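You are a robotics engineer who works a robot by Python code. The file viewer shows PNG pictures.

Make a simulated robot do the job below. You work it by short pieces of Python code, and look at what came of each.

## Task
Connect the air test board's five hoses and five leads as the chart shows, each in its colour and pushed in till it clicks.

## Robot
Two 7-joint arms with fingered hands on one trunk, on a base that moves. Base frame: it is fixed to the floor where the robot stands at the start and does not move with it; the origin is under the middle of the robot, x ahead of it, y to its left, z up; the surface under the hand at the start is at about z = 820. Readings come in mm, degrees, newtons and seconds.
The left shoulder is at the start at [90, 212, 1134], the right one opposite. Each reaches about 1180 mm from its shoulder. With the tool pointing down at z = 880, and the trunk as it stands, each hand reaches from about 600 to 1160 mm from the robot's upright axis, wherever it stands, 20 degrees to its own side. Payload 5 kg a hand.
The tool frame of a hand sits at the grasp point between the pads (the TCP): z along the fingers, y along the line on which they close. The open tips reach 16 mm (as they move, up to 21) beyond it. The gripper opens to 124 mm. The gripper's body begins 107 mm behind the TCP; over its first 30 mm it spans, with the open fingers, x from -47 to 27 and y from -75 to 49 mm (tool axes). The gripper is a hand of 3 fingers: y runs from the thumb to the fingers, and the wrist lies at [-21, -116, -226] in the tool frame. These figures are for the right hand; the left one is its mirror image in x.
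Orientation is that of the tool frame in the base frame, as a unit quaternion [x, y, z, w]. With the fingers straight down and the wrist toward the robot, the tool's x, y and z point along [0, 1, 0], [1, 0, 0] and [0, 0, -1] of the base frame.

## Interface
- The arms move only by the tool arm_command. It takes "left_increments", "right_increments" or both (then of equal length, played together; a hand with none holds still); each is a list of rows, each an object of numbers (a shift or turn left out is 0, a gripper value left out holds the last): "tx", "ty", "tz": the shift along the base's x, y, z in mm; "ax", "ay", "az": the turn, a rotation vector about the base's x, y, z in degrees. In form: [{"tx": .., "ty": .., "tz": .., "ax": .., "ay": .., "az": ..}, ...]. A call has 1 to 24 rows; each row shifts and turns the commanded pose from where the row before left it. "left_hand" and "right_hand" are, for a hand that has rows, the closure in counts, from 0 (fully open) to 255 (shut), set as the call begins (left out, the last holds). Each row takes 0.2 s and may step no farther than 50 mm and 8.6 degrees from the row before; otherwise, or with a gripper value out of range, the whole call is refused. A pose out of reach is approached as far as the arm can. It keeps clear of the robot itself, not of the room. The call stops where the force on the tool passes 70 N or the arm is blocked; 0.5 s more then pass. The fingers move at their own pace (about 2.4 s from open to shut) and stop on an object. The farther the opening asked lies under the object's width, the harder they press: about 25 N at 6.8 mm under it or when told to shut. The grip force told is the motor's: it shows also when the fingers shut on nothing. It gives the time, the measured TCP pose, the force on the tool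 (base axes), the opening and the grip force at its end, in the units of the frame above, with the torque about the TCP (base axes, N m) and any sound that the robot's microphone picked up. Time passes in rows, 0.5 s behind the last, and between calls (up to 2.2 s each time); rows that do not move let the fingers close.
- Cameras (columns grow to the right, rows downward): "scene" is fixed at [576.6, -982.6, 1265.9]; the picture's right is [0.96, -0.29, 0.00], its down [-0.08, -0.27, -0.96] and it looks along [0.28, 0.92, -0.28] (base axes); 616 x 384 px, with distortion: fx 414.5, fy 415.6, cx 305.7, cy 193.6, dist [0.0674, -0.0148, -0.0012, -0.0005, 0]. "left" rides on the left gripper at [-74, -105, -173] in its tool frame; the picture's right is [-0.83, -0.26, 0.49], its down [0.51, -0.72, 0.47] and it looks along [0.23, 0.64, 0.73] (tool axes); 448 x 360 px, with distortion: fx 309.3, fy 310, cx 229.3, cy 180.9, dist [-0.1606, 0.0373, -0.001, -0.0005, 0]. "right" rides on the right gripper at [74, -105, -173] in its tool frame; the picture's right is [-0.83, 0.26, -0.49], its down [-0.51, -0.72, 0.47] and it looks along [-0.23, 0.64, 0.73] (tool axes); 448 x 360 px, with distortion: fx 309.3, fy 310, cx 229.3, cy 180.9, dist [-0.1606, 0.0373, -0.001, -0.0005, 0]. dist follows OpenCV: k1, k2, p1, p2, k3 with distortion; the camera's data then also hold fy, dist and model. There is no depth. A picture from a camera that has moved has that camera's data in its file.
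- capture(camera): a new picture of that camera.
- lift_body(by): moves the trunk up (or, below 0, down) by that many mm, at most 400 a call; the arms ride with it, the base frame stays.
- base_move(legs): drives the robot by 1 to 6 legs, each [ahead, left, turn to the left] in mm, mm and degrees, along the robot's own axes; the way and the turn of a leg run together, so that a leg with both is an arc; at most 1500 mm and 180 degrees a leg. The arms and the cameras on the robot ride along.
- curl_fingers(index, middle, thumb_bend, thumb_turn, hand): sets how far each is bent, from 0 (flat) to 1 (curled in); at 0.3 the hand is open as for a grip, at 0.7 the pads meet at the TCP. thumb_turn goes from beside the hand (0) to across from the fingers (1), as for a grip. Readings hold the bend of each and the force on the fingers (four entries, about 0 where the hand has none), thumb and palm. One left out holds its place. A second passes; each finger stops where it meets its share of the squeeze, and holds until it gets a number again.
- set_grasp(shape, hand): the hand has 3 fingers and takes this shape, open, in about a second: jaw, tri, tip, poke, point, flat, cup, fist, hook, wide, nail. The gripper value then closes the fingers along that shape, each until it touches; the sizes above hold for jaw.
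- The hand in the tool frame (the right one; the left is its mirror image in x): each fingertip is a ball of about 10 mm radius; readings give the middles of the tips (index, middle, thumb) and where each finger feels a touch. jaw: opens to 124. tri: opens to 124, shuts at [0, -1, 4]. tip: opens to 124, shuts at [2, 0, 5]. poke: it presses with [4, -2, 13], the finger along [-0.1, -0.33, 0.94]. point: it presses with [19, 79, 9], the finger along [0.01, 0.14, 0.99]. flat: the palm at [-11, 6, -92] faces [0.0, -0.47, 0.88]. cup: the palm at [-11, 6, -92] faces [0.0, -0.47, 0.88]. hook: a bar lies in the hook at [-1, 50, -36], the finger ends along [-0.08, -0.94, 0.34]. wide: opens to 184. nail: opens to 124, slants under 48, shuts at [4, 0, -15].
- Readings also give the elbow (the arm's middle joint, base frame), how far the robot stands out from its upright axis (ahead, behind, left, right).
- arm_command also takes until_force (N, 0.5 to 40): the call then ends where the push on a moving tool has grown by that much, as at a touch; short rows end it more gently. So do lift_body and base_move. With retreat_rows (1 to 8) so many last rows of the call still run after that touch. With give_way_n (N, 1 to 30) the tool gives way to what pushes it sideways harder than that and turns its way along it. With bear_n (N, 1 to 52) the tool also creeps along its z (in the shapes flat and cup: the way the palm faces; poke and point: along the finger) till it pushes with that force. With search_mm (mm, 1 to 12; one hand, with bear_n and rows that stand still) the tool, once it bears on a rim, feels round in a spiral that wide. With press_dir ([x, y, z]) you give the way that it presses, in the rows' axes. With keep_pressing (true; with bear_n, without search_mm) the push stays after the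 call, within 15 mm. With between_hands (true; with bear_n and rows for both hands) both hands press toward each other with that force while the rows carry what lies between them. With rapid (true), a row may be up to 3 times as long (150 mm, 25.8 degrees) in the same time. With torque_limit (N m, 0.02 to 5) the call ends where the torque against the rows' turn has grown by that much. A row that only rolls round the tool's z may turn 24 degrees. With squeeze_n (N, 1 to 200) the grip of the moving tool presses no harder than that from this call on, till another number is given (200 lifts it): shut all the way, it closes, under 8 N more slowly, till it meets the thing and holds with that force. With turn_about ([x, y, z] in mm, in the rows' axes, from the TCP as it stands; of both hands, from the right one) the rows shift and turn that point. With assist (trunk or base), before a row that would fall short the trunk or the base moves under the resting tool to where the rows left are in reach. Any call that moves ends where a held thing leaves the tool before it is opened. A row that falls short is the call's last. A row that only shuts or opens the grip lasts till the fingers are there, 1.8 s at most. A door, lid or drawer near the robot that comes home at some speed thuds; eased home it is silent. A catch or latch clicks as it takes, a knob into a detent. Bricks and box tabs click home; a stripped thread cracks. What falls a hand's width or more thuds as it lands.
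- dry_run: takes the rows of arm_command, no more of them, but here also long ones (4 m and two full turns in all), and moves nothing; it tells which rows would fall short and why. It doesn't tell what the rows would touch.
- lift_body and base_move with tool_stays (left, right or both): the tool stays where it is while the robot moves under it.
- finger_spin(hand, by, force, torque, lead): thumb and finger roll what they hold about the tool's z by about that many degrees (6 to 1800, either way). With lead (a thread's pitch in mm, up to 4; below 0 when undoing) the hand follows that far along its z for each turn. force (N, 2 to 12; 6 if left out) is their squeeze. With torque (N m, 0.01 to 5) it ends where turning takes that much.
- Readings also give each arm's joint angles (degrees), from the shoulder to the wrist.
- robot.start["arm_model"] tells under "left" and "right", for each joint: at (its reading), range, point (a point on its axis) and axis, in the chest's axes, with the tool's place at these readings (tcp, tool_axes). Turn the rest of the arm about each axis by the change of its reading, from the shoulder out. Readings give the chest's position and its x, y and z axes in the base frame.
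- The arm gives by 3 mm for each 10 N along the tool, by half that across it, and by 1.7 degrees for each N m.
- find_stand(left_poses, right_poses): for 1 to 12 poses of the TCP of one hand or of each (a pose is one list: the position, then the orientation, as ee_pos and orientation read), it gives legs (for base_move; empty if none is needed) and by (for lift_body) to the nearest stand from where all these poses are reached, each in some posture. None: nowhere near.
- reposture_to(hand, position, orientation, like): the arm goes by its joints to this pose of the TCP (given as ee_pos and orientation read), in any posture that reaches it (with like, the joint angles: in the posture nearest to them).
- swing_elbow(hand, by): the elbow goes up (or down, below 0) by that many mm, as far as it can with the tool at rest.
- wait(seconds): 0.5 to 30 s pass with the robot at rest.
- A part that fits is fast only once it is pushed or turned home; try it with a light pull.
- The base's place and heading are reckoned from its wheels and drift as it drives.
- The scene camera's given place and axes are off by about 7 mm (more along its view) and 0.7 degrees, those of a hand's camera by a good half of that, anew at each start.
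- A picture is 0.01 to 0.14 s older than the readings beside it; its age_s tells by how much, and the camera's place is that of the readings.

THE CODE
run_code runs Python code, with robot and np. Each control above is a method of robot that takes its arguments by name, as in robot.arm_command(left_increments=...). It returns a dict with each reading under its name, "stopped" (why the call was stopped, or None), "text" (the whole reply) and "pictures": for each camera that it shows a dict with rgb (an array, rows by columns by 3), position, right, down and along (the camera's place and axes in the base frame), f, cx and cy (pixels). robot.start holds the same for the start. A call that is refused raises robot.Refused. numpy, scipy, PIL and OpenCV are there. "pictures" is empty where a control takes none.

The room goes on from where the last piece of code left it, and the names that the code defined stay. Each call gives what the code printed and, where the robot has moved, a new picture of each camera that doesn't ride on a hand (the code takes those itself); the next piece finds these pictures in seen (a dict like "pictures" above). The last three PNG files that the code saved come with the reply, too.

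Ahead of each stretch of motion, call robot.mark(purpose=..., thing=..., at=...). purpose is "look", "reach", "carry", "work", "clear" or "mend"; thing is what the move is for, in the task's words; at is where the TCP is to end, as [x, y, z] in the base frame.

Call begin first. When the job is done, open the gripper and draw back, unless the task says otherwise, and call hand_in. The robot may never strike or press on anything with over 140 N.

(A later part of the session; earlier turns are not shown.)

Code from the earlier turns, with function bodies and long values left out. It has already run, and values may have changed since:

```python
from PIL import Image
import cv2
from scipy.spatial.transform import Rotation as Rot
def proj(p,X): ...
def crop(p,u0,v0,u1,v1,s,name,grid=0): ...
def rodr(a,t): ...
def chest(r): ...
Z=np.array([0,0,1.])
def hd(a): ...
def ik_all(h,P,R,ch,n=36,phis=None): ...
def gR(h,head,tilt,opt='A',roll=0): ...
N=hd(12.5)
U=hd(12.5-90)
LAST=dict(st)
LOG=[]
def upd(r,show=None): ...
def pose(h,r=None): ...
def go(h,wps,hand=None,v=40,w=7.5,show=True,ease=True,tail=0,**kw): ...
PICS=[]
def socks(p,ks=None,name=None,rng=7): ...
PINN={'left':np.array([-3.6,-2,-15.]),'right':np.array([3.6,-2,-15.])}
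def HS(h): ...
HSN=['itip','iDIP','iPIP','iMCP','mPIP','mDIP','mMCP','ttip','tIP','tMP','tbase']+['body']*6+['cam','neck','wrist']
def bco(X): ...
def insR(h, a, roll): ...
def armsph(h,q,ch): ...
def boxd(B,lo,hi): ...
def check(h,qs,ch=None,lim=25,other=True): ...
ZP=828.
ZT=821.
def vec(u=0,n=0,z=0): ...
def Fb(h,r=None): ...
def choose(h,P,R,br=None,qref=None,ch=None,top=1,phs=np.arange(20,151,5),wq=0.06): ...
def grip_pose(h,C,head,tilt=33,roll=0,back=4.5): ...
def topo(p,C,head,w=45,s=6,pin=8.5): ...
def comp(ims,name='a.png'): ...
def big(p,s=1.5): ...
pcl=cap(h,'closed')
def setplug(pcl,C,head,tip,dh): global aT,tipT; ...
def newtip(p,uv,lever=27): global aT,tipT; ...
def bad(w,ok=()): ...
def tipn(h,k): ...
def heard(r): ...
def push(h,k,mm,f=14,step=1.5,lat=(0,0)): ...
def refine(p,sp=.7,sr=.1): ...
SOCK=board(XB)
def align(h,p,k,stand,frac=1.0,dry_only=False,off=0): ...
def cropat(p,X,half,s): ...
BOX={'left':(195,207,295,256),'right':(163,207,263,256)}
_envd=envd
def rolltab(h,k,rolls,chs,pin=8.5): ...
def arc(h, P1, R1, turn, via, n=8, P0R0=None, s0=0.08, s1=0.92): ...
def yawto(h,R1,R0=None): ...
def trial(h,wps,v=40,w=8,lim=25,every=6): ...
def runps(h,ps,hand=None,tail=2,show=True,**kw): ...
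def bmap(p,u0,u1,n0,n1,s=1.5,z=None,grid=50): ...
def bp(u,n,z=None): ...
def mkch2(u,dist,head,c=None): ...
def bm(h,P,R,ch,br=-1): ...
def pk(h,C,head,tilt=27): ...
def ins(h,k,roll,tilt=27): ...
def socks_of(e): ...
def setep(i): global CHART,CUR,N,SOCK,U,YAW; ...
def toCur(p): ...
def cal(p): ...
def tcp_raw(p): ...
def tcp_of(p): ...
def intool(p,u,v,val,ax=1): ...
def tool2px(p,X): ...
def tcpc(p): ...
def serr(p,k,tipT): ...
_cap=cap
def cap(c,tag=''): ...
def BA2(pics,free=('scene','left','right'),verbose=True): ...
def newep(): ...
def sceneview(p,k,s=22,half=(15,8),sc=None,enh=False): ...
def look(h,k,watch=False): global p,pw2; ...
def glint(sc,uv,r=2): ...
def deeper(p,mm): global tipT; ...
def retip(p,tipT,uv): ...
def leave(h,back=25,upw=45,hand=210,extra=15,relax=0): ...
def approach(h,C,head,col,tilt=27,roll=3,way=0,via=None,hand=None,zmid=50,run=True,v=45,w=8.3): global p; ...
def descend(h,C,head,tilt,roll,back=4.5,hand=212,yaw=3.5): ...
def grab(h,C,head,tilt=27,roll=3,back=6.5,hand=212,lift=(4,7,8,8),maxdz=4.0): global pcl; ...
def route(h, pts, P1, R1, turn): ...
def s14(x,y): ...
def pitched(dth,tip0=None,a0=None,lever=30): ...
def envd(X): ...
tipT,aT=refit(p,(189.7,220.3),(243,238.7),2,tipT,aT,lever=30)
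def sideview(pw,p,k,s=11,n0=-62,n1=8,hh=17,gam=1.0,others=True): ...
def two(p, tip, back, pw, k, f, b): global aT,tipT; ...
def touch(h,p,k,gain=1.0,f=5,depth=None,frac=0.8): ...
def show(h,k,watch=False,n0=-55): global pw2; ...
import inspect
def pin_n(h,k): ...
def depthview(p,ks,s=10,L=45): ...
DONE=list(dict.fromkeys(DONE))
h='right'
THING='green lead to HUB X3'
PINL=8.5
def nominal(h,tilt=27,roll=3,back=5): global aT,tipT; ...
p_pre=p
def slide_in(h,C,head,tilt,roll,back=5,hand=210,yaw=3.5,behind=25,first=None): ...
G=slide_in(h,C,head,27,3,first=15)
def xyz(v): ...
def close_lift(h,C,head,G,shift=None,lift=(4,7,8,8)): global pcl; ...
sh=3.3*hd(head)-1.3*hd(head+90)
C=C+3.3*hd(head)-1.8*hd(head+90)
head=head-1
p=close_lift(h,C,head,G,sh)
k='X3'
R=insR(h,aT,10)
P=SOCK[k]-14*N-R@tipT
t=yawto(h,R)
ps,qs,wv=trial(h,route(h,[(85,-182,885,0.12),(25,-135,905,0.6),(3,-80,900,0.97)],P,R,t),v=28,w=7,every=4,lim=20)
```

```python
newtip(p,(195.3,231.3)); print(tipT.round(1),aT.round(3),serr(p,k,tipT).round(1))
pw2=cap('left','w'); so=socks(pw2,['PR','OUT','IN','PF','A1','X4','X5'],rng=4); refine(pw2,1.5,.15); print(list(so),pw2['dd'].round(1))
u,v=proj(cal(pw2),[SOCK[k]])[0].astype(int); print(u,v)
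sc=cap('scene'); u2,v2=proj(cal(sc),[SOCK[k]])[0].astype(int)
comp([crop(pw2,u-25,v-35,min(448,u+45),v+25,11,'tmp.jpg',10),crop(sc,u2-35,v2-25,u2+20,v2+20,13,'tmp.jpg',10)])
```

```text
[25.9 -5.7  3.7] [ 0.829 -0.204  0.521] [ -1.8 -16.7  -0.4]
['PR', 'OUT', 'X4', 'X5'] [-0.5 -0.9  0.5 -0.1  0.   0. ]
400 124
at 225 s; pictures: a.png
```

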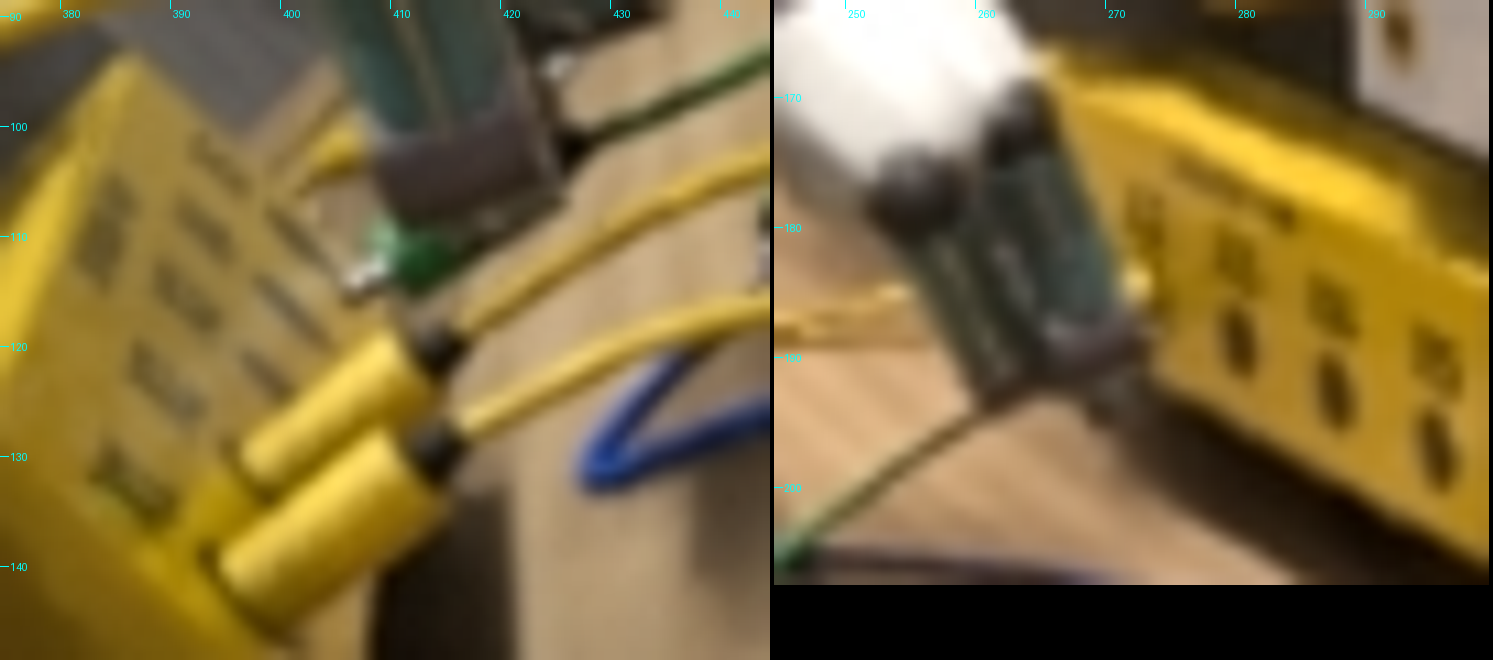

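```python
comp([sideview(pw2,p,k,s=12,n0=-75,hh=22)])
```

```text
at 225 s; pictures: a.png
```

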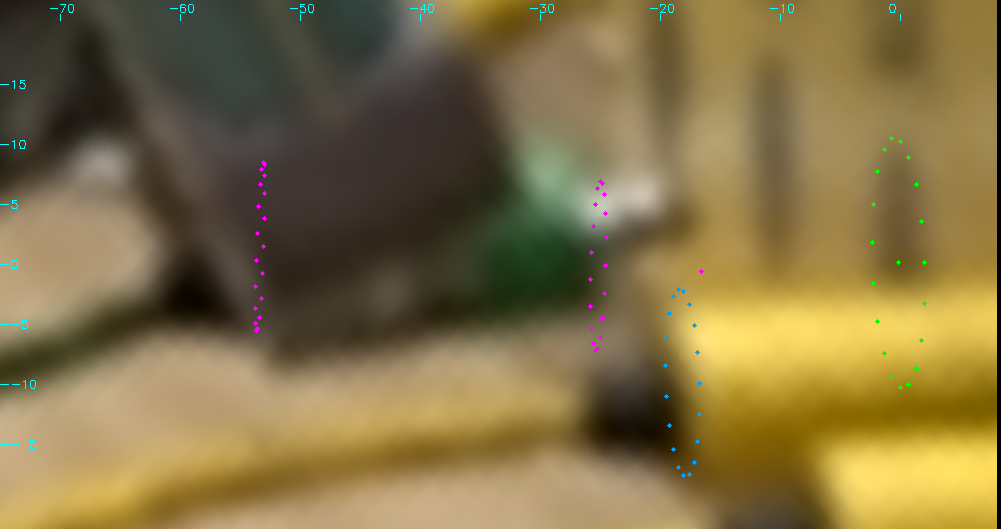

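```python
two(p,(195.3,231.3),(257,239),pw2,k,(-19,4.3),(-58,-2.6))
align(h,p,k,6,frac=0.8,dry_only=True)
rolltab(h,'X3',[8,12],[chest(LAST)])
```

```text
tipT [27.3 -8.7 -1.5] aT [ 0.918 -0.25   0.307] axis [-0.095  0.977  0.191] err [ -4.  -17.6   5.2]
turn [-2.   8.6 -4.4] q [ 84.  21. -78.  54.  38. -85. 134.] m 30 {('board', 'tIP'): (0, 0), ('board', 'cam'): (-37, 0)}
X3 roll 8 {'pX2': (8, 'tIP')} 33@100 36@100 |
X3 roll 12 {'pX2': (10, 'tIP')} 34@100 38@100 |
at 225 s; pictures: none, as the robot has not moved
```

```python
P,R=pose(h); piv=tipT-27*aT
for yaw in(0,-3,-5.5):
  for pit in (0,3):
    R2=rodr(U,np.radians(-pit))@rodr(Z,np.radians(yaw))@R; P2=SOCK[k]+(8.5-27+2)*N-R2@piv
    X,r_=HS(h); Xw=P2+X@R2.T; i=HSN.index('cam'); print(yaw,pit,'axis',((R2@aT)@np.c_[U,N,Z]).round(2),'cam',bco(Xw[i]).round(),'clear',(envd(Xw)['board']-r_)[i].round())
# earlier inserts
for L in LOG:
    if any('snap' in x for x in heard(L)):
        for hh in('left','right'):
            Pp=np.array(L[hh+'_ee_pos']); Rr=Rot.from_quat(L[hh+'_orientation']).as_matrix(); X,r_=HS(hh); Xw=Pp+X@Rr.T
            if bco(Pp)[0][1]>-70 and abs(bco(Pp)[0][0])<300: print(L['clock'],hh,bco(Pp).round(),'cam',bco(Xw[HSN.index('cam')]).round())
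```

```text
0 0 axis [-0.09  0.98  0.19] cam [[ -71.  -19. 1076.]] clear -9.0
0 3 axis [-0.09  0.99  0.14] cam [[ -71.   -9. 1076.]] clear -19.0
-3 0 axis [-0.04  0.98  0.19] cam [[ -71.  -15. 1076.]] clear -13.0
-3 3 axis [-0.04  0.99  0.14] cam [[ -71.   -5. 1076.]] clear -23.0
-5.5 0 axis [-0.    0.98  0.19] cam [[ -71.  -12. 1076.]] clear -16.0
-5.5 3 axis [-0.    0.99  0.14] cam [[ -71.   -2. 1076.]] clear -26.0
45.1 left [[-113.   -9.  873.]] cam [[ -94.  -28. 1087.]]
80.6 left [[-183.  -12.  976.]] cam [[-165.  -23. 1191.]]
153.6 right [[-56. -35. 869.]] cam [[-104.  -40. 1079.]]
183.3 right [[-250.  -20.  974.]] cam [[-328.    4. 1173.]]
at 225 s; pictures: none, as the robot has not moved
```

```python
r=touch(h,p,k,f=4,depth=4.5,frac=0.0)
look(h,k,True)
```

```text
touch stopped in row 8 (ri [1.2 3.2 0.3] [ 0.5 -1.7 -1.4] grip 20.0 []
socks ['X4', 'X5'] [-0.7 -0.6  0.1 -0.   0.1  0. ]
err u,n,z [ 0.9  2.7 -0.3] axis [-0.08  0.98  0.2 ] tip px [[195.3 231.3]]
at 228 s; pictures: scene, a.png
```

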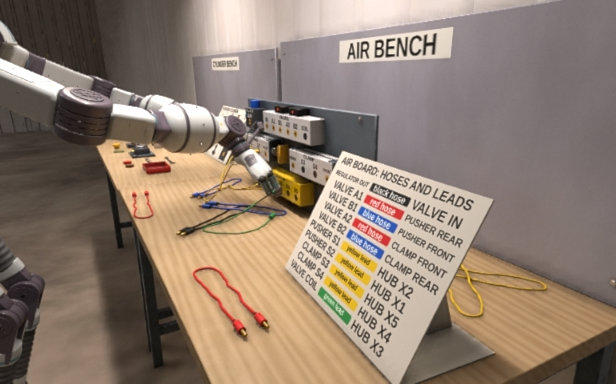

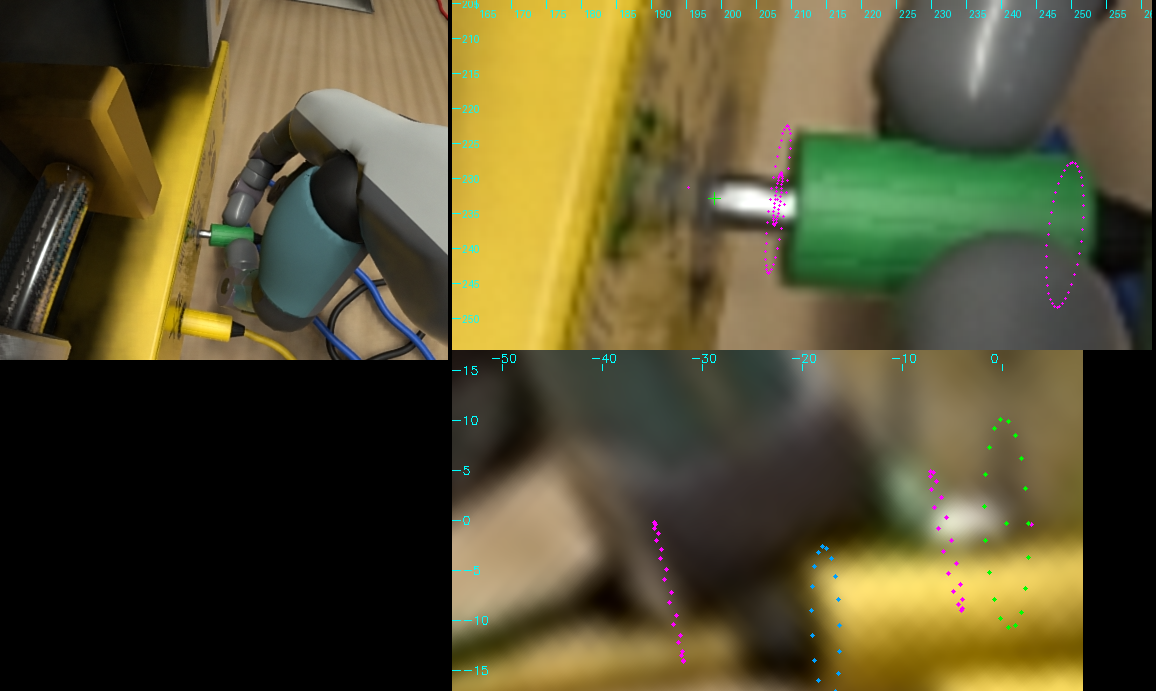

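```python
r=upd(robot.arm_command(**{h+'_increments':[vec(0,1.2,0.3)]+[vec(-0.7,0.8,1.2)]*4+[{'tx':0.}]*2})); print(r['stopped'],tipn(h,k),Fb(h),r[h+'_grip_force'],heard(r))
look(h,k,True)
```

```text
None [-2.8  5.5  5.1] [ 1.5 -5.5 -3.2] 24.9 []
socks ['X4'] [-0.2 -0.7 -0.  -0.   0.  -0. ]
err u,n,z [-1.6  5.1  4.1] axis [-0.08  0.98  0.19] tip px [[195.3 231.3]]
at 230 s; pictures: scene, a.png
```

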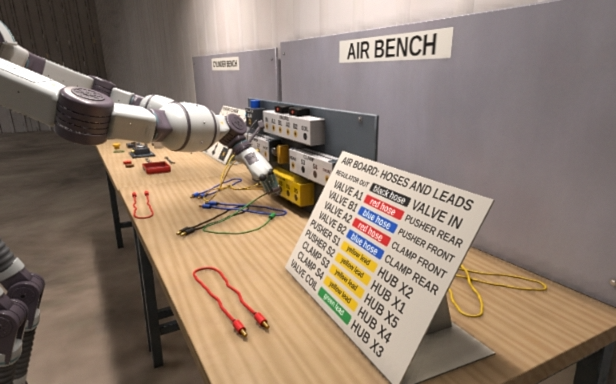

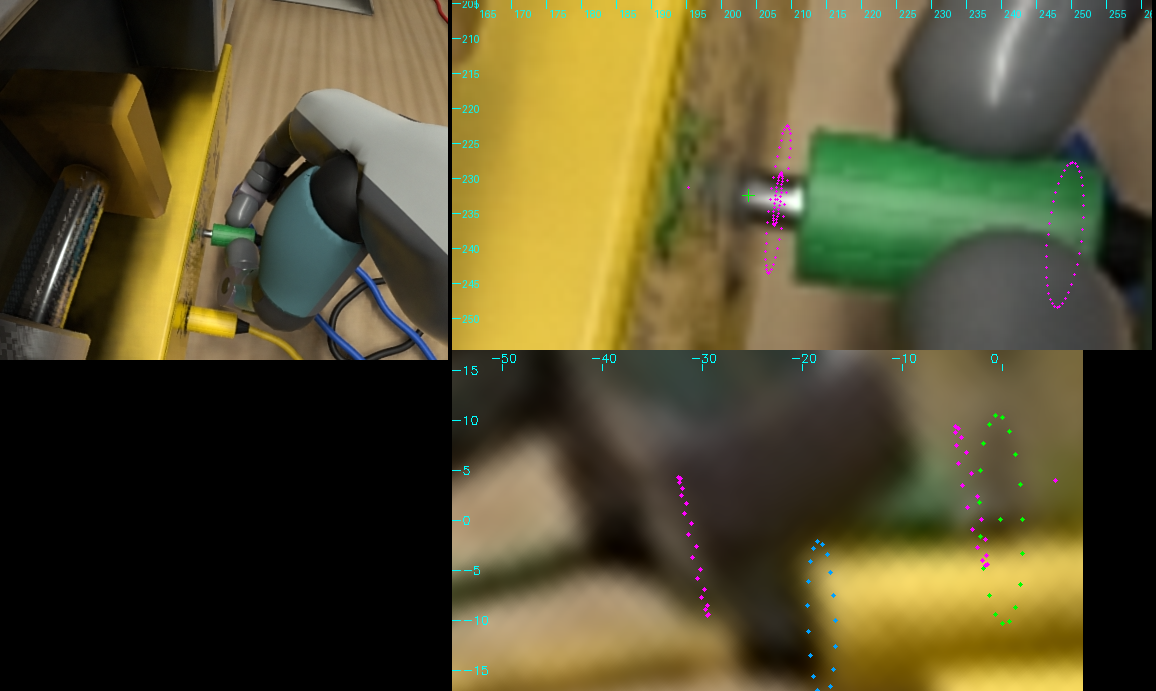

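```python
r=push(h,k,7.5,f=13,lat=(0.5,0.5))
look(h,k,True)
```

```text
push None [-1.  12.8  6.5] [ 1.3 -8.7 -1.9] grip 25.5 ['heard: snap']
socks [] [0. 0. 0. 0. 0. 0.]
err u,n,z [-1.4 11.8  5.1] axis [-0.08  0.98  0.2 ] tip px [[195.3 231.3]]
at 231 s; pictures: scene, a.png
```

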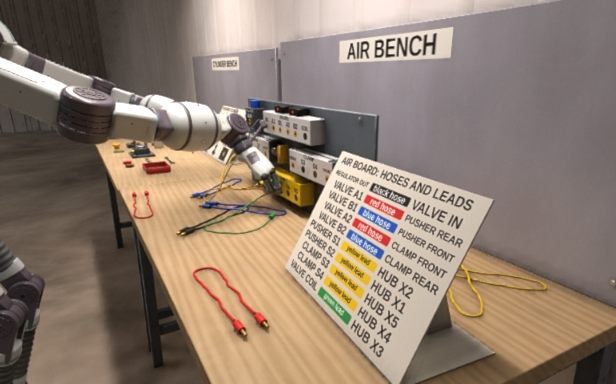

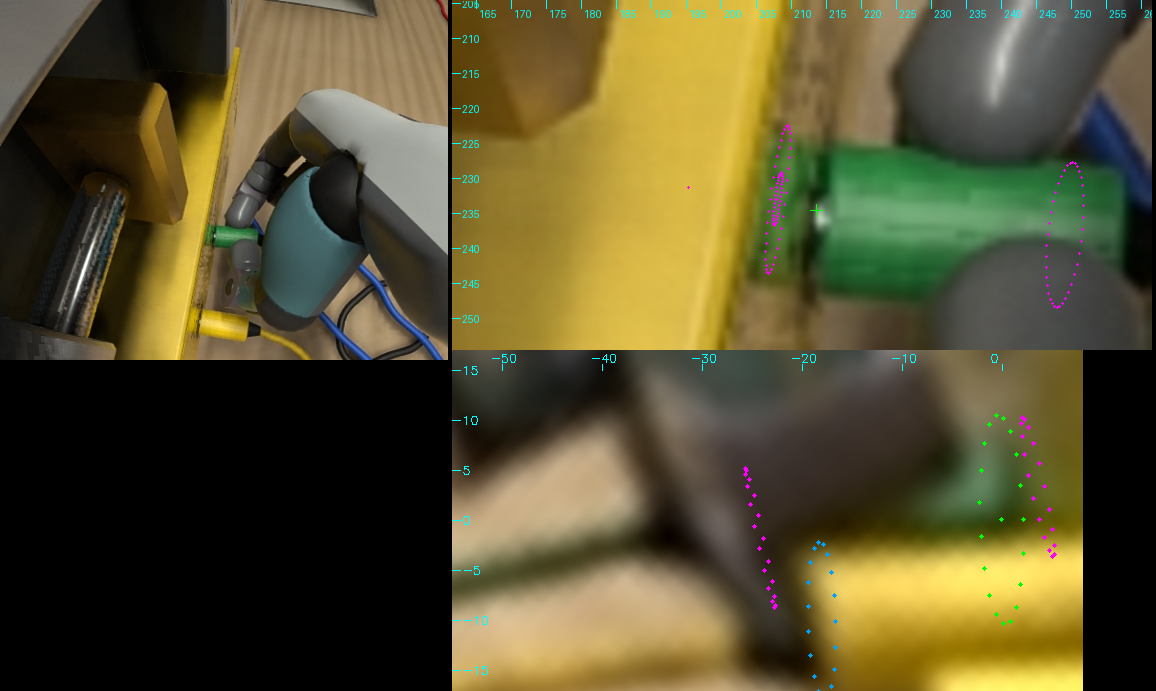

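```python
def finish(h,k,back=40,upw=35,hand=210,extra=5,pull=3.5):
    F=Fb(h); d=(-F[1]+pull)/2.3
    r=upd(robot.arm_command(**{h+'_increments':[vec(F[0]/9,-d/3,F[2]/9)]*3+[{'tx':0.}]*2})); F=Fb(h); print('pull',F,heard(r),r[h+'_grip_force'])
    if heard(r): print('sound during pull'); return False
    P,R=pose(h); robot.mark(purpose='clear',thing=THING,at=list(map(float,P-upw*R[:,2]-back*N+extra*Z)))
    r=upd(robot.arm_command(**{h+'_increments':[vec(0,max(F[1],0)/2.5,0),{'tx':0.}],h+'_hand':hand}))
    up=-R[:,2]; P,R=pose(h)
    r=go(h,[(P+12*up-5*N,R),(P+upw*up-back*N+extra*Z,R)],v=25,tail=1)
    if k not in DONE: DONE.append(k)
    return True
print(finish(h,k))
p=cap(h,'after X3'); sc=cap('scene')
comp([big(p,1.4),bmap(sc,-400,600,-480,40,s=0.9)])
```

```text
pull [ 1.1  6.1 -0.5] [] 24.9
t 234.3 stop None P [803.6, 310.5, 908.9] F [-0.4, -0.3, 0.8] M [0.05, 0.0, -0.02] open 23.5 grip 0.0
   q [79.9, 34.0, -76.0, 78.5, 32.4, -85.5, 142.7] elb [331.5, 108.0, 1166.2] tips [[4.8, 20.3, -13.8], [-12.8, -5.3, -57.2], [2.3, -22.2, -15.5]] ff [0.0, 0.0, 0.1, 0.0, 0.0, 0.0]
    ["right joints allow a turn about the tool's z of: [100.0, -360.0]"]
True
at 234 s; pictures: scene, a.png
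```

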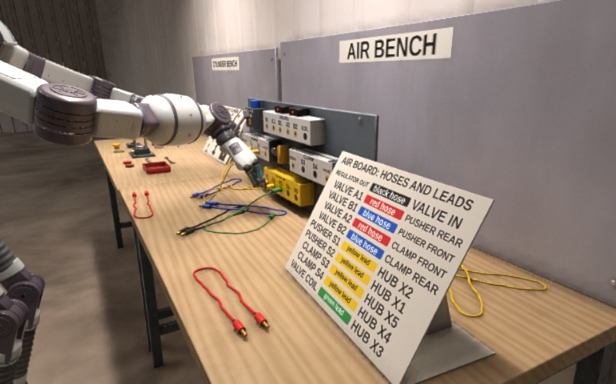

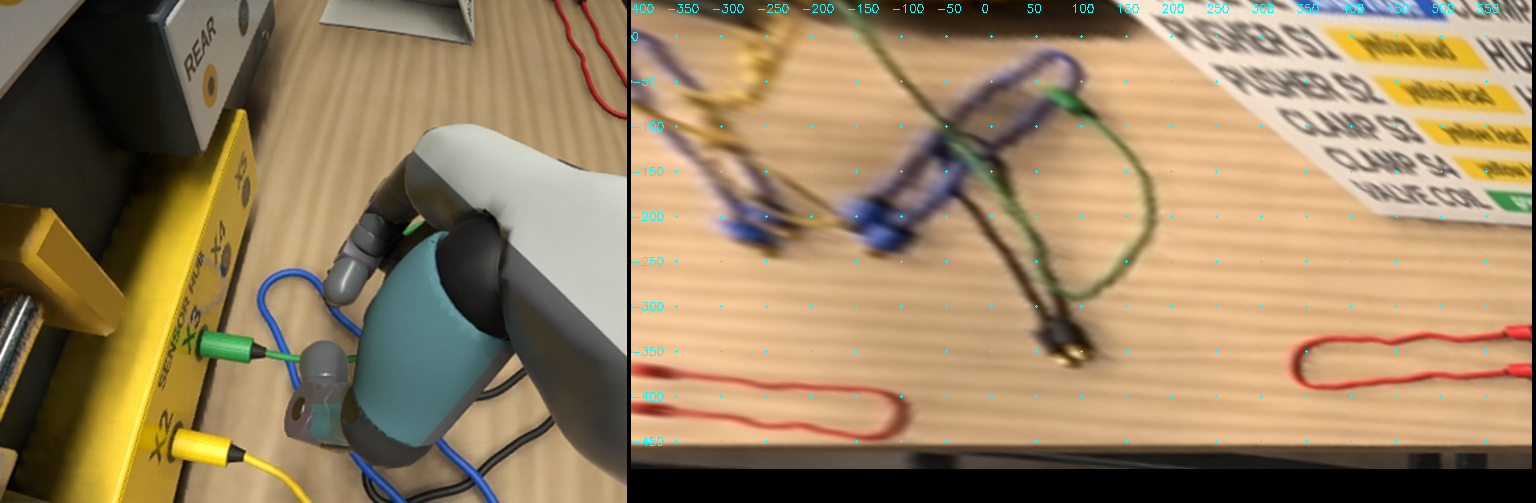

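```python
comp([bmap(sc,-20,220,-200,20,s=4,grid=20),big(p,2)])
THING='free green plug, out from under HUB X4 and X5'
C=bp(84,-70,ZP); head=75
for hh in (60,75):
    G,R=grip_pose(h,C,hh,27,3,5); q=choose(h,G,R,-1); print(hh,check(h,[q],lim=30))
```

```text
ph 95 [ 81.  44. -89.  67.  50. -31.  85.] m 58 clear 165 elb [ 287.   38. 1186.]
60 {('table', 'itip'): (0, 0), ('table', 'iDIP'): (5, 0), ('table', 'iPIP'): (26, 0), ('table', 'mPIP'): (8, 0), ('table', 'mDIP'): (21, 0), ('table', 'ttip'): (1, 0), ('table', 'tIP'): (7, 0), ('board', 'iPIP'): (25, 0)}
  ph 80 [ 71.  42. -69.  60.  71. -33.  40.] m 58 clear 148 elb [ 273.   52. 1137.]
75 {('table', 'itip'): (0, 0), ('table', 'iDIP'): (5, 0), ('table', 'iPIP'): (26, 0), ('table', 'mPIP'): (8, 0), ('table', 'mDIP'): (21, 0), ('table', 'ttip'): (1, 0), ('table', 'tIP'): (7, 0), ('board', 'iPIP'): (13, 0)}
at 234 s; pictures: a.png
```

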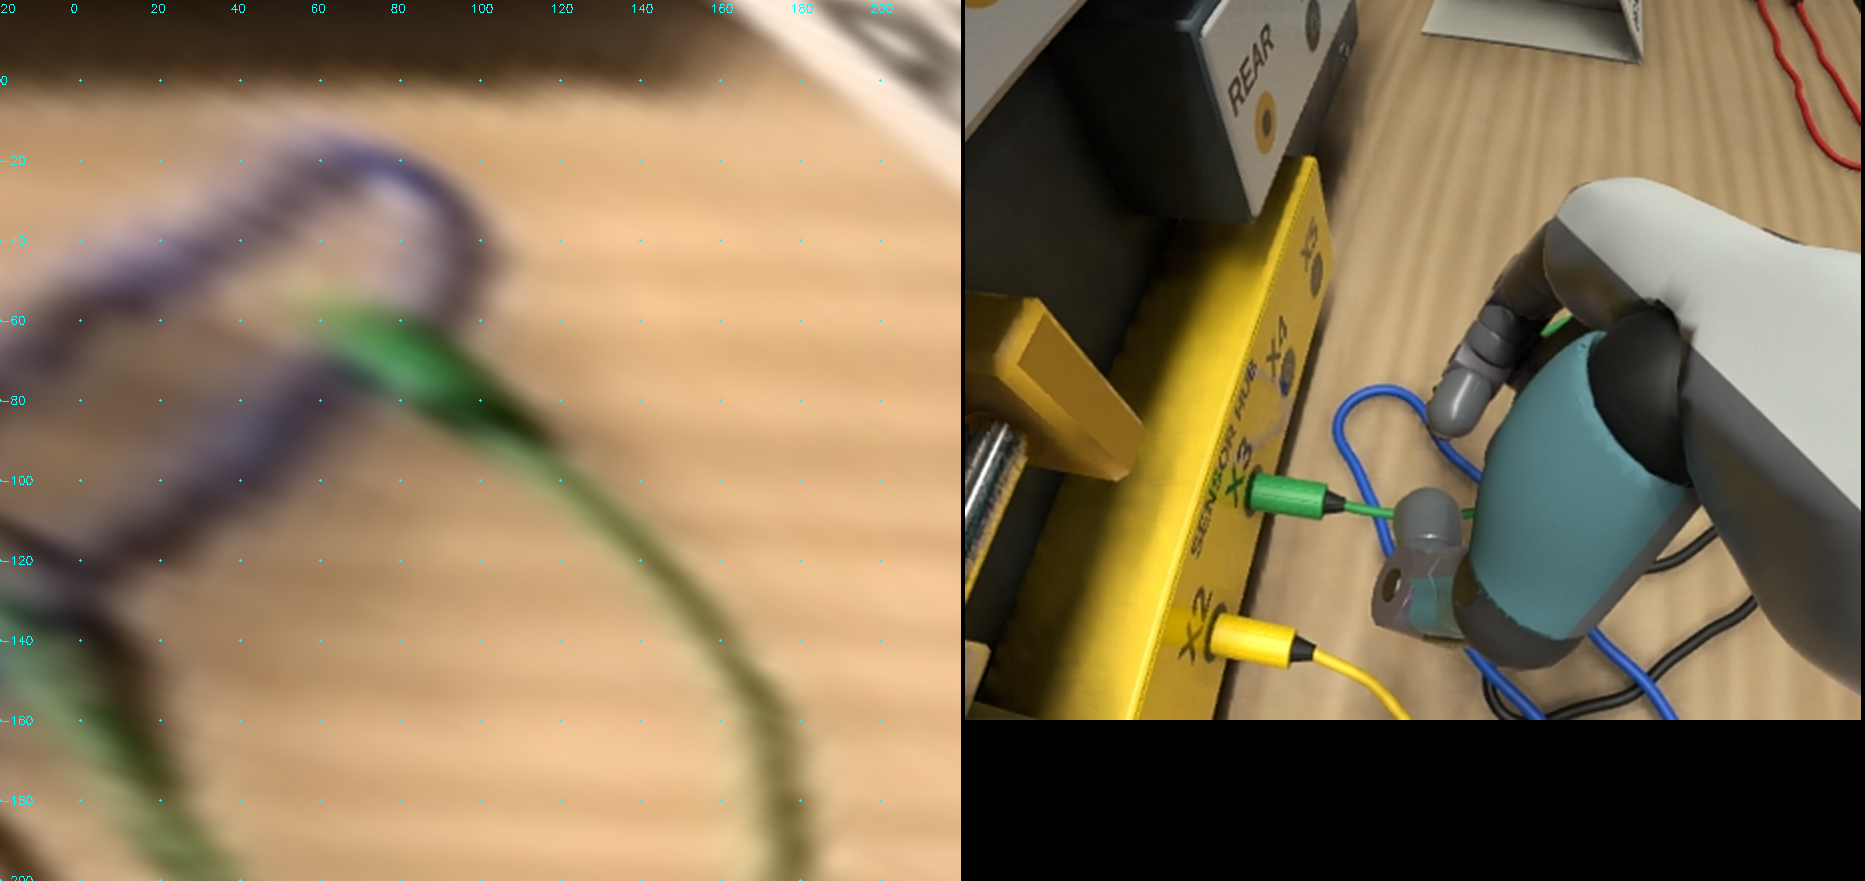

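```python
C=bp(86,-72,ZP+3); head=70
P0_,R0_=pose(h); c0=P0_+R0_@PINN[h]
C,head=approach(h,C,head,'g',27,3,via=[c0+40*U-25*N+5*Z],hand=210,v=30)
```

```text
0 [800. 299. 909.] [ 80.  36. -76.  80.  33. -84. 141.] m 31 elb [ 323.   92. 1169.] wr [ 667.  366. 1116.]
7 [802. 214. 886.] [ 81.  50. -83.  76.  54. -38.  79.] m 64 elb [ 2.570e+02 -1.000e+00  1.206e+03] wr [ 653.  156. 1084.]
9 [807. 189. 874.] [ 82.  50. -85.  69.  71. -31.  56.] m 62 elb [ 260.    0. 1209.] wr [ 666.  111. 1071.]
rows 10 min margin 31 {}
turn 65
t 236.8 stop None P [809.0, 187.1, 873.9] F [-0.5, -0.4, -0.1] M [-0.03, 0.01, 0.01] open 23.5 grip 0.1
   q [81.6, 49.7, -83.4, 68.5, 70.9, -32.2, 55.0] elb [261.5, 3.7, 1204.6] tips [[4.8, 20.3, -13.8], [-12.8, -5.3, -57.2], [2.3, -22.2, -15.5]] ff [0.1, 0.0, 0.0, 0.0, 0.0, 0.0]
    ["right joints allow a turn about the tool's z of: [100.0, -10.0]"]
(array([818.99525748, 224.91555441, 828.        ]), np.float64(60.254843958106065), np.float64(32.29536513737362), np.float64(16.24821293429146))
board [[ 90.  -74.5 828. ]]
at 237 s; pictures: scene, a.png
```

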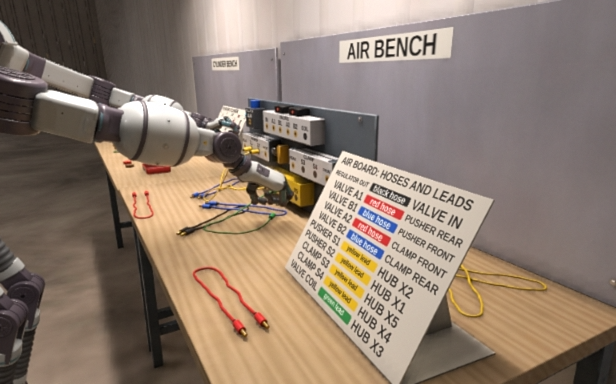

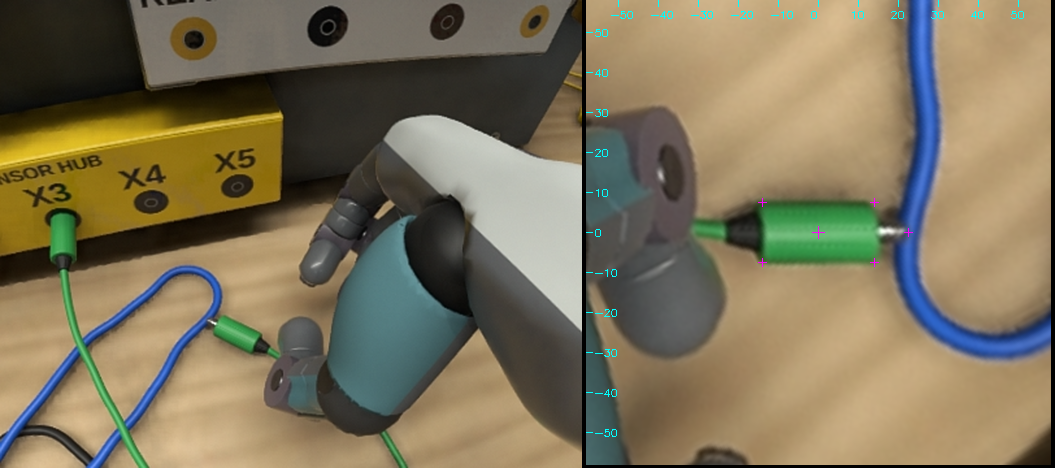

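```python
p=grab(h,C,head,27,3,back=5,lift=(2,3))
```

```text
down: above aim [ 0.4  1.2 -0.9] F [-0.6, -0.4, 5.0] ff [3.9, 0.0, 0.0, 0.0, 1.4, 0.0] q [76.5, 44.5, -82.0, 68.6, 44.4, -35.2, 88.0] None
closed: dz -2.2 open 10.6 grip 11.4
lifted: open 8.1 grip 11.3 None
at 242 s; pictures: scene, a.png
```

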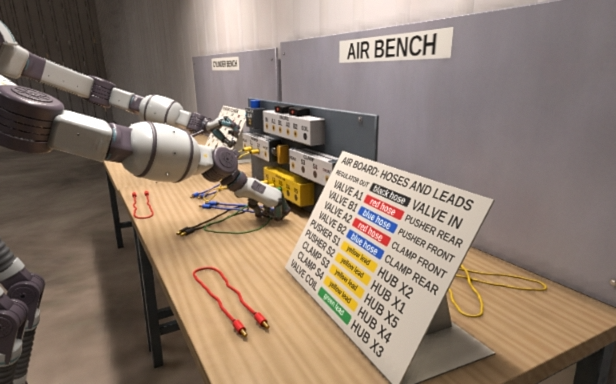

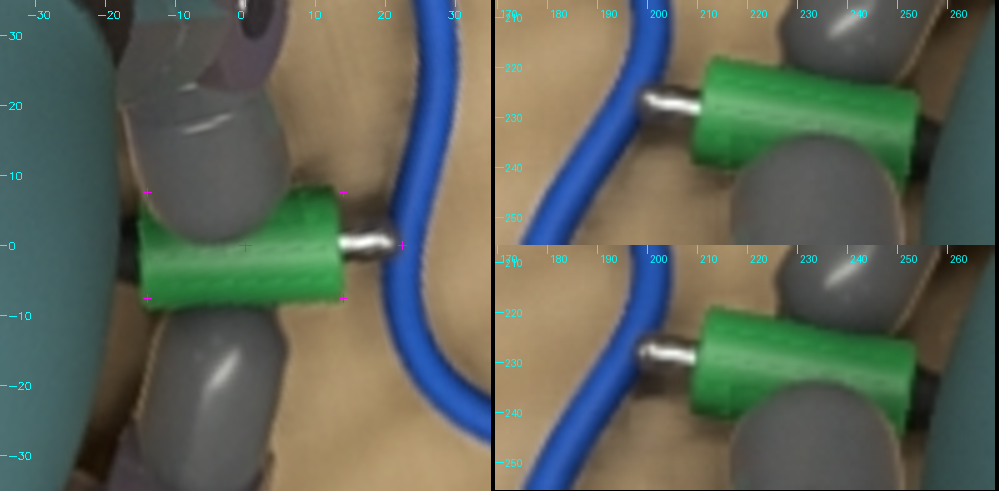

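```python
Cg=bp(305,-195,ZP); hg=30
P,R=grip_pose(h,Cg,hg,27,3,5); P=P+3*Z; t=yawto(h,R); print(t)
ps,qs,wv=trial(h,route(h,[(125,-103,842,0.1),(220,-160,848,0.55),(285,-195,843,0.95)],P,R,t),v=28,w=7,every=4,lim=15)
if not bad({k_:v for k_,v in wv.items() if k_[0]!='table'}):
    robot.mark(purpose='carry',thing=THING,at=list(map(float,P-4*Z)))
    r=runps(h,ps,tail=0)
    r=upd(robot.arm_command(**{h+'_increments':[{'tx':0.}]*2},bear_n=3,press_dir=[0,0,-1]),h)
    p=cap(h,'laid'); sc=cap('scene'); comp([big(p,1.3),bmap(sc,-400,600,-480,40,s=0.9)])
```

```text
-26.774372064626817
0 [813. 212. 820.] [ 76.  46. -82.  70.  44. -36.  89.] m 65 elb [ 267.   24. 1169.] wr [ 656.  170. 1017.]
4 [779. 118. 832.] [ 74.  54. -80.  75.  41. -39.  97.] m 67 elb [ 222.  -21. 1183.] wr [ 619.  102. 1029.]
8 [750.  21. 829.] [ 71.  59. -77.  76.  36. -44. 108.] m 64 elb [ 188.  -46. 1189.] wr [ 591.   45. 1026.]
10 [749. -13. 819.] [ 71.  59. -77.  72.  37. -42. 109.] m 63 elb [ 187.  -46. 1186.] wr [ 591.   17. 1016.]
rows 11 min margin 63 {('table', 'itip'): (3, 10), ('table', 'iDIP'): (8, 10), ('table', 'mPIP'): (11, 10), ('table', 'ttip'): (4, 10), ('table', 'tIP'): (10, 10)}
t 244.7 stop None P [750.3, -14.8, 820.2] F [0.2, 1.1, 0.7] M [0.02, 0.02, 0.0] open 8.0 grip 11.5
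   q [70.3, 58.2, -75.7, 71.5, 36.5, -42.2, 107.8] elb [188.1, -41.8, 1184.2] tips [[5.9, 12.6, -14.1], [-13.1, -3.4, -71.8], [2.9, -15.6, -17.6]] ff [7.8, 0.0, 0.0, 0.0, 8.0, 0.0]
    ["right joints allow a turn about the tool's z of: [90.0, -110.0]"]
t 245.5 stop None P [750.4, -14.2, 815.4] F [1.1, -0.6, 0.7] M [-0.01, 0.03, -0.01] open 8.0 grip 11.2
   q [70.1, 58.0, -75.7, 71.2, 36.3, -42.1, 107.9] elb [186.3, -45.8, 1183.3] tips [[5.9, 12.6, -14.1], [-13.1, -3.4, -71.8], [2.9, -15.6, -17.6]] ff [7.9, 0.0, 0.0, 0.0, 8.0, 0.0]
    ["right joints allow a turn about the tool's z of: [90.0, -110.0]"]
at 246 s; pictures: scene, a.png
```

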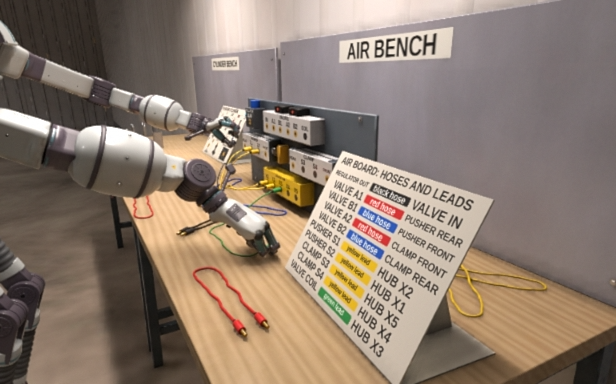

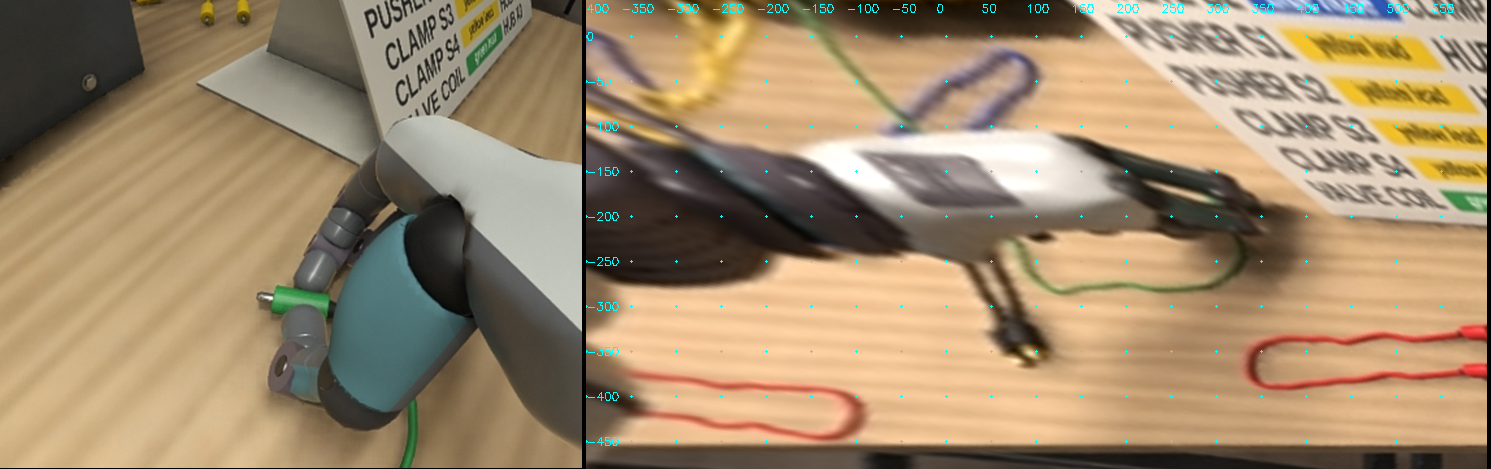

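```python
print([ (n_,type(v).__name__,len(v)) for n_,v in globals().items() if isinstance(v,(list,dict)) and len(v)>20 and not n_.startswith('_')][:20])
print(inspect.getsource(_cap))
comp([bmap(p,380,700,-60,280,s=2,grid=20),bmap(p_pre,380,700,-60,280,s=2,grid=20)])
```

```text
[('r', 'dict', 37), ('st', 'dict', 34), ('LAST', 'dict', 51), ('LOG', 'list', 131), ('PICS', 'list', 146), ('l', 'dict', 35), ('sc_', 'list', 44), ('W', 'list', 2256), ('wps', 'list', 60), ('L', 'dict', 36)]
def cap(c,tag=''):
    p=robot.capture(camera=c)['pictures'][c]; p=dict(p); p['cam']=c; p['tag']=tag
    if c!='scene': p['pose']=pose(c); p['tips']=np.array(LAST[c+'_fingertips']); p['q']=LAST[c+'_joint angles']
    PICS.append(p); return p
at 246 s; pictures: a.png
```

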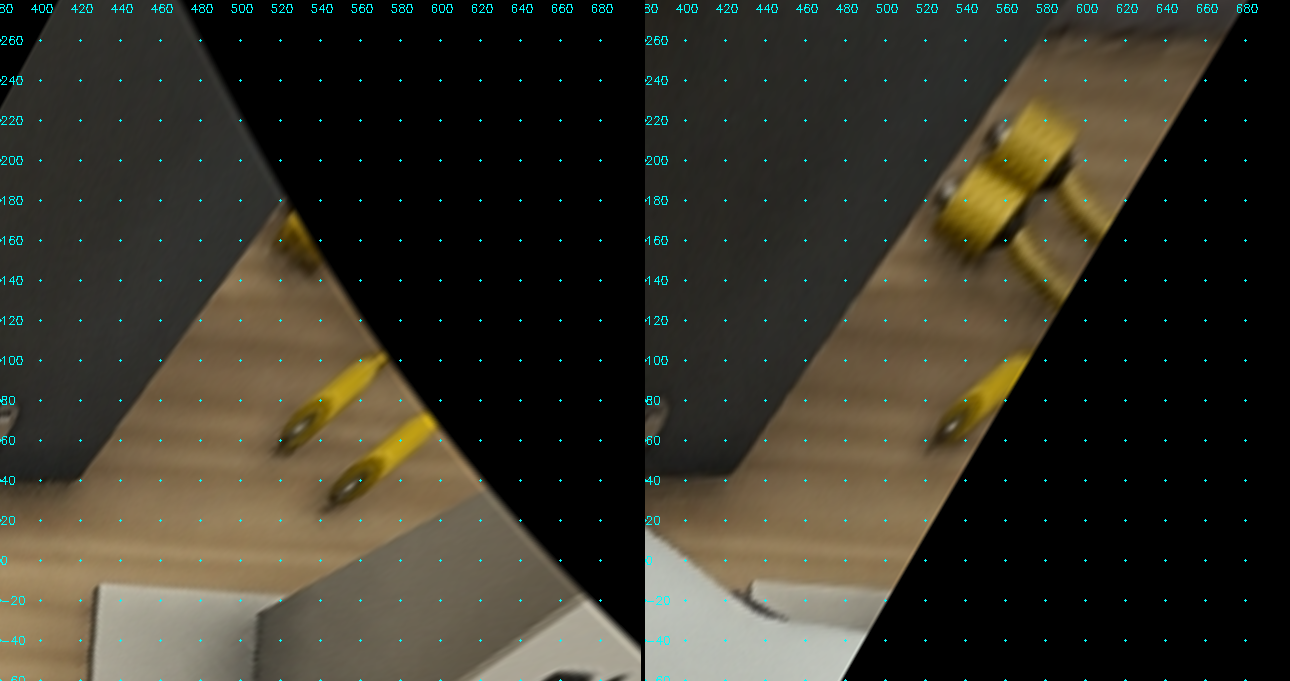

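```python
YP={'3a':(547,175,57),'3b':(575,205,57),'4a':(543,78,143),'4b':(568,48,143)}
_envd0=_envd
def _envd(X):
    D=_envd0(X); B=bco(X); D['wall']=boxd(B,[-3000,262,0],[3000,400,1520])
    # chart strut: plane from (n=-25,z=825) to (n=-60,z=1060), u 505..750
    D['strut']=boxd(B,[505,-70,ZT],[750,-22,1060]); return D
def gsearch(hh,key,ch,opt='A',tilts=(27,),phis=np.arange(40,171,10)):
    u,n,hd_=YP[key]; Cc=bp(u,n,ZP); out=[]
    for tilt in tilts:
        R=gR(hh,hd_,tilt,opt,3 if hh=='right' else -3); P=Cc-5*hd(hd_)+3*Z-R@PINN[hh]
        for ph,q,m,E in ik_all(hh,P,R,ch,phis=phis):
            X,r_,nm=armsph(hh,q,ch); D=envd(X); c=min((d-r_).min() for k_,d in D.items() if k_!='table')
            out.append((min(m,c,40),round(m),round(c),ph,q.round(),tilt))
    out.sort(key=lambda s:-s[0]); return out[0] if out else None
for key in YP:
  for hh in('left','right'):
    u,n,hd_=YP[key]; R=gR(hh,hd_,27,'A',0); P=bp(u,n,ZP)-5*hd(hd_)+3*Z-R@PINN[hh]; X,r_=HS(hh); D=envd(P+X@R.T)
    print(key,hh,{k_:(int((d-r_).min()),HSN[np.argmin(d-r_)]) for k_,d in D.items() if k_!='table' and (d-r_).min()<40},'wrist',bco(P+R@X[-1]).round())
stands=[(u,-870,13) for u in(300,600,900,1200)]+[(1200,-780,50),(1330,-600,70),(1330,-400,90),(1330,-250,103),(1450,-350,95)]
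for st_ in stands:
    ch=mkch2(st_[0],-st_[1],st_[2]); o=[]
    for hh in('left','right'):
        for key in YP:
            b=gsearch(hh,key,ch); o.append(f"{hh[0]}{key}:"+(f"m{b[1]}c{b[2]}@{b[3]}{'+' if b[4][5]>0 else '-'}" if b else 'x'))
    print(st_,' '.join(o))
```

```text
3a left {'wall': (-2, 'cam')} wrist [[ 714.  166. 1008.]]
3a right {'board': (29, 'cam'), 'chart': (24, 'wrist'), 'strut': (-35, 'wrist')} wrist [[ 550.    8. 1008.]]
3b left {'wall': (-32, 'cam')} wrist [[ 742.  196. 1008.]]
3b right {'wall': (15, 'iPIP'), 'strut': (-5, 'wrist')} wrist [[ 578.   38. 1008.]]
4a left {'wall': (-47, 'wrist')} wrist [[ 564.  244. 1008.]]
4a right {'strut': (2, 'cam')} wrist [[ 710.   70. 1008.]]
4b left {'wall': (-17, 'wrist'), 'strut': (23, 'iPIP')} wrist [[ 589.  214. 1008.]]
4b right {'strut': (-27, 'cam')} wrist [[ 735.   40. 1008.]]
(300, -870, 13) l3a:x l3b:x l4a:x l4b:x r3a:m7c-63@140+ r3b:x r4a:x r4b:x
(600, -870, 13) l3a:x l3b:x l4a:x l4b:x r3a:x r3b:x r4a:x r4b:x
(900, -870, 13) l3a:x l3b:x l4a:x l4b:x r3a:x r3b:x r4a:x r4b:x
(1200, -870, 13) l3a:x l3b:x l4a:x l4b:x r3a:x r3b:x r4a:x r4b:x
(1200, -780, 50) l3a:x l3b:x l4a:x l4b:x r3a:x r3b:x r4a:x r4b:x
(1330, -600, 70) l3a:x l3b:x l4a:x l4b:x r3a:x r3b:x r4a:m25c15@80+ r4b:m22c-13@40+
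(1330, -400, 90) l3a:x l3b:x l4a:x l4b:x r3a:m11c-19@80- r3b:m15c11@70- r4a:m51c17@40- r4b:m2c-13@40+
(1330, -250, 103) l3a:x l3b:x l4a:x l4b:x r3a:m1c-19@40- r3b:m0c11@40- r4a:m47c-28@40- r4b:m45c-25@40-
(1450, -350, 95) l3a:x l3b:x l4a:x l4b:x r3a:x r3b:x r4a:m47c17@40- r4b:m1c-13@40+
at 246 s; pictures: none, as the robot has not moved
```

```python
sp=robot.start['pictures']; print(list(sp))
comp([np.array(Image.fromarray(sp['scene']['rgb']).resize((1232,768),Image.BICUBIC))],'a.png')
comp([np.array(Image.fromarray(sp[c]['rgb']).resize((784,630),Image.BICUBIC)) for c in('left','right') if c in sp],'b.png')
th=[(i,q) for i,q in enumerate(PICS) if q['cam']!='scene']
tiles=[]
for i,q in th:
    t=np.ascontiguousarray(np.array(Image.fromarray(q['rgb']).resize((150,120)))); cv2.putText(t,str(i),(2,12),0,.45,(0,255,255),1); tiles.append(t)
while len(tiles)%12: tiles.append(tiles[0]*0)
Image.fromarray(np.vstack([np.hstack(tiles[i:i+12]) for i in range(0,len(tiles),12)])).save('c.png')
```

```text
['scene', 'right', 'left']
at 246 s; pictures: a.png, b.png, c.png
```

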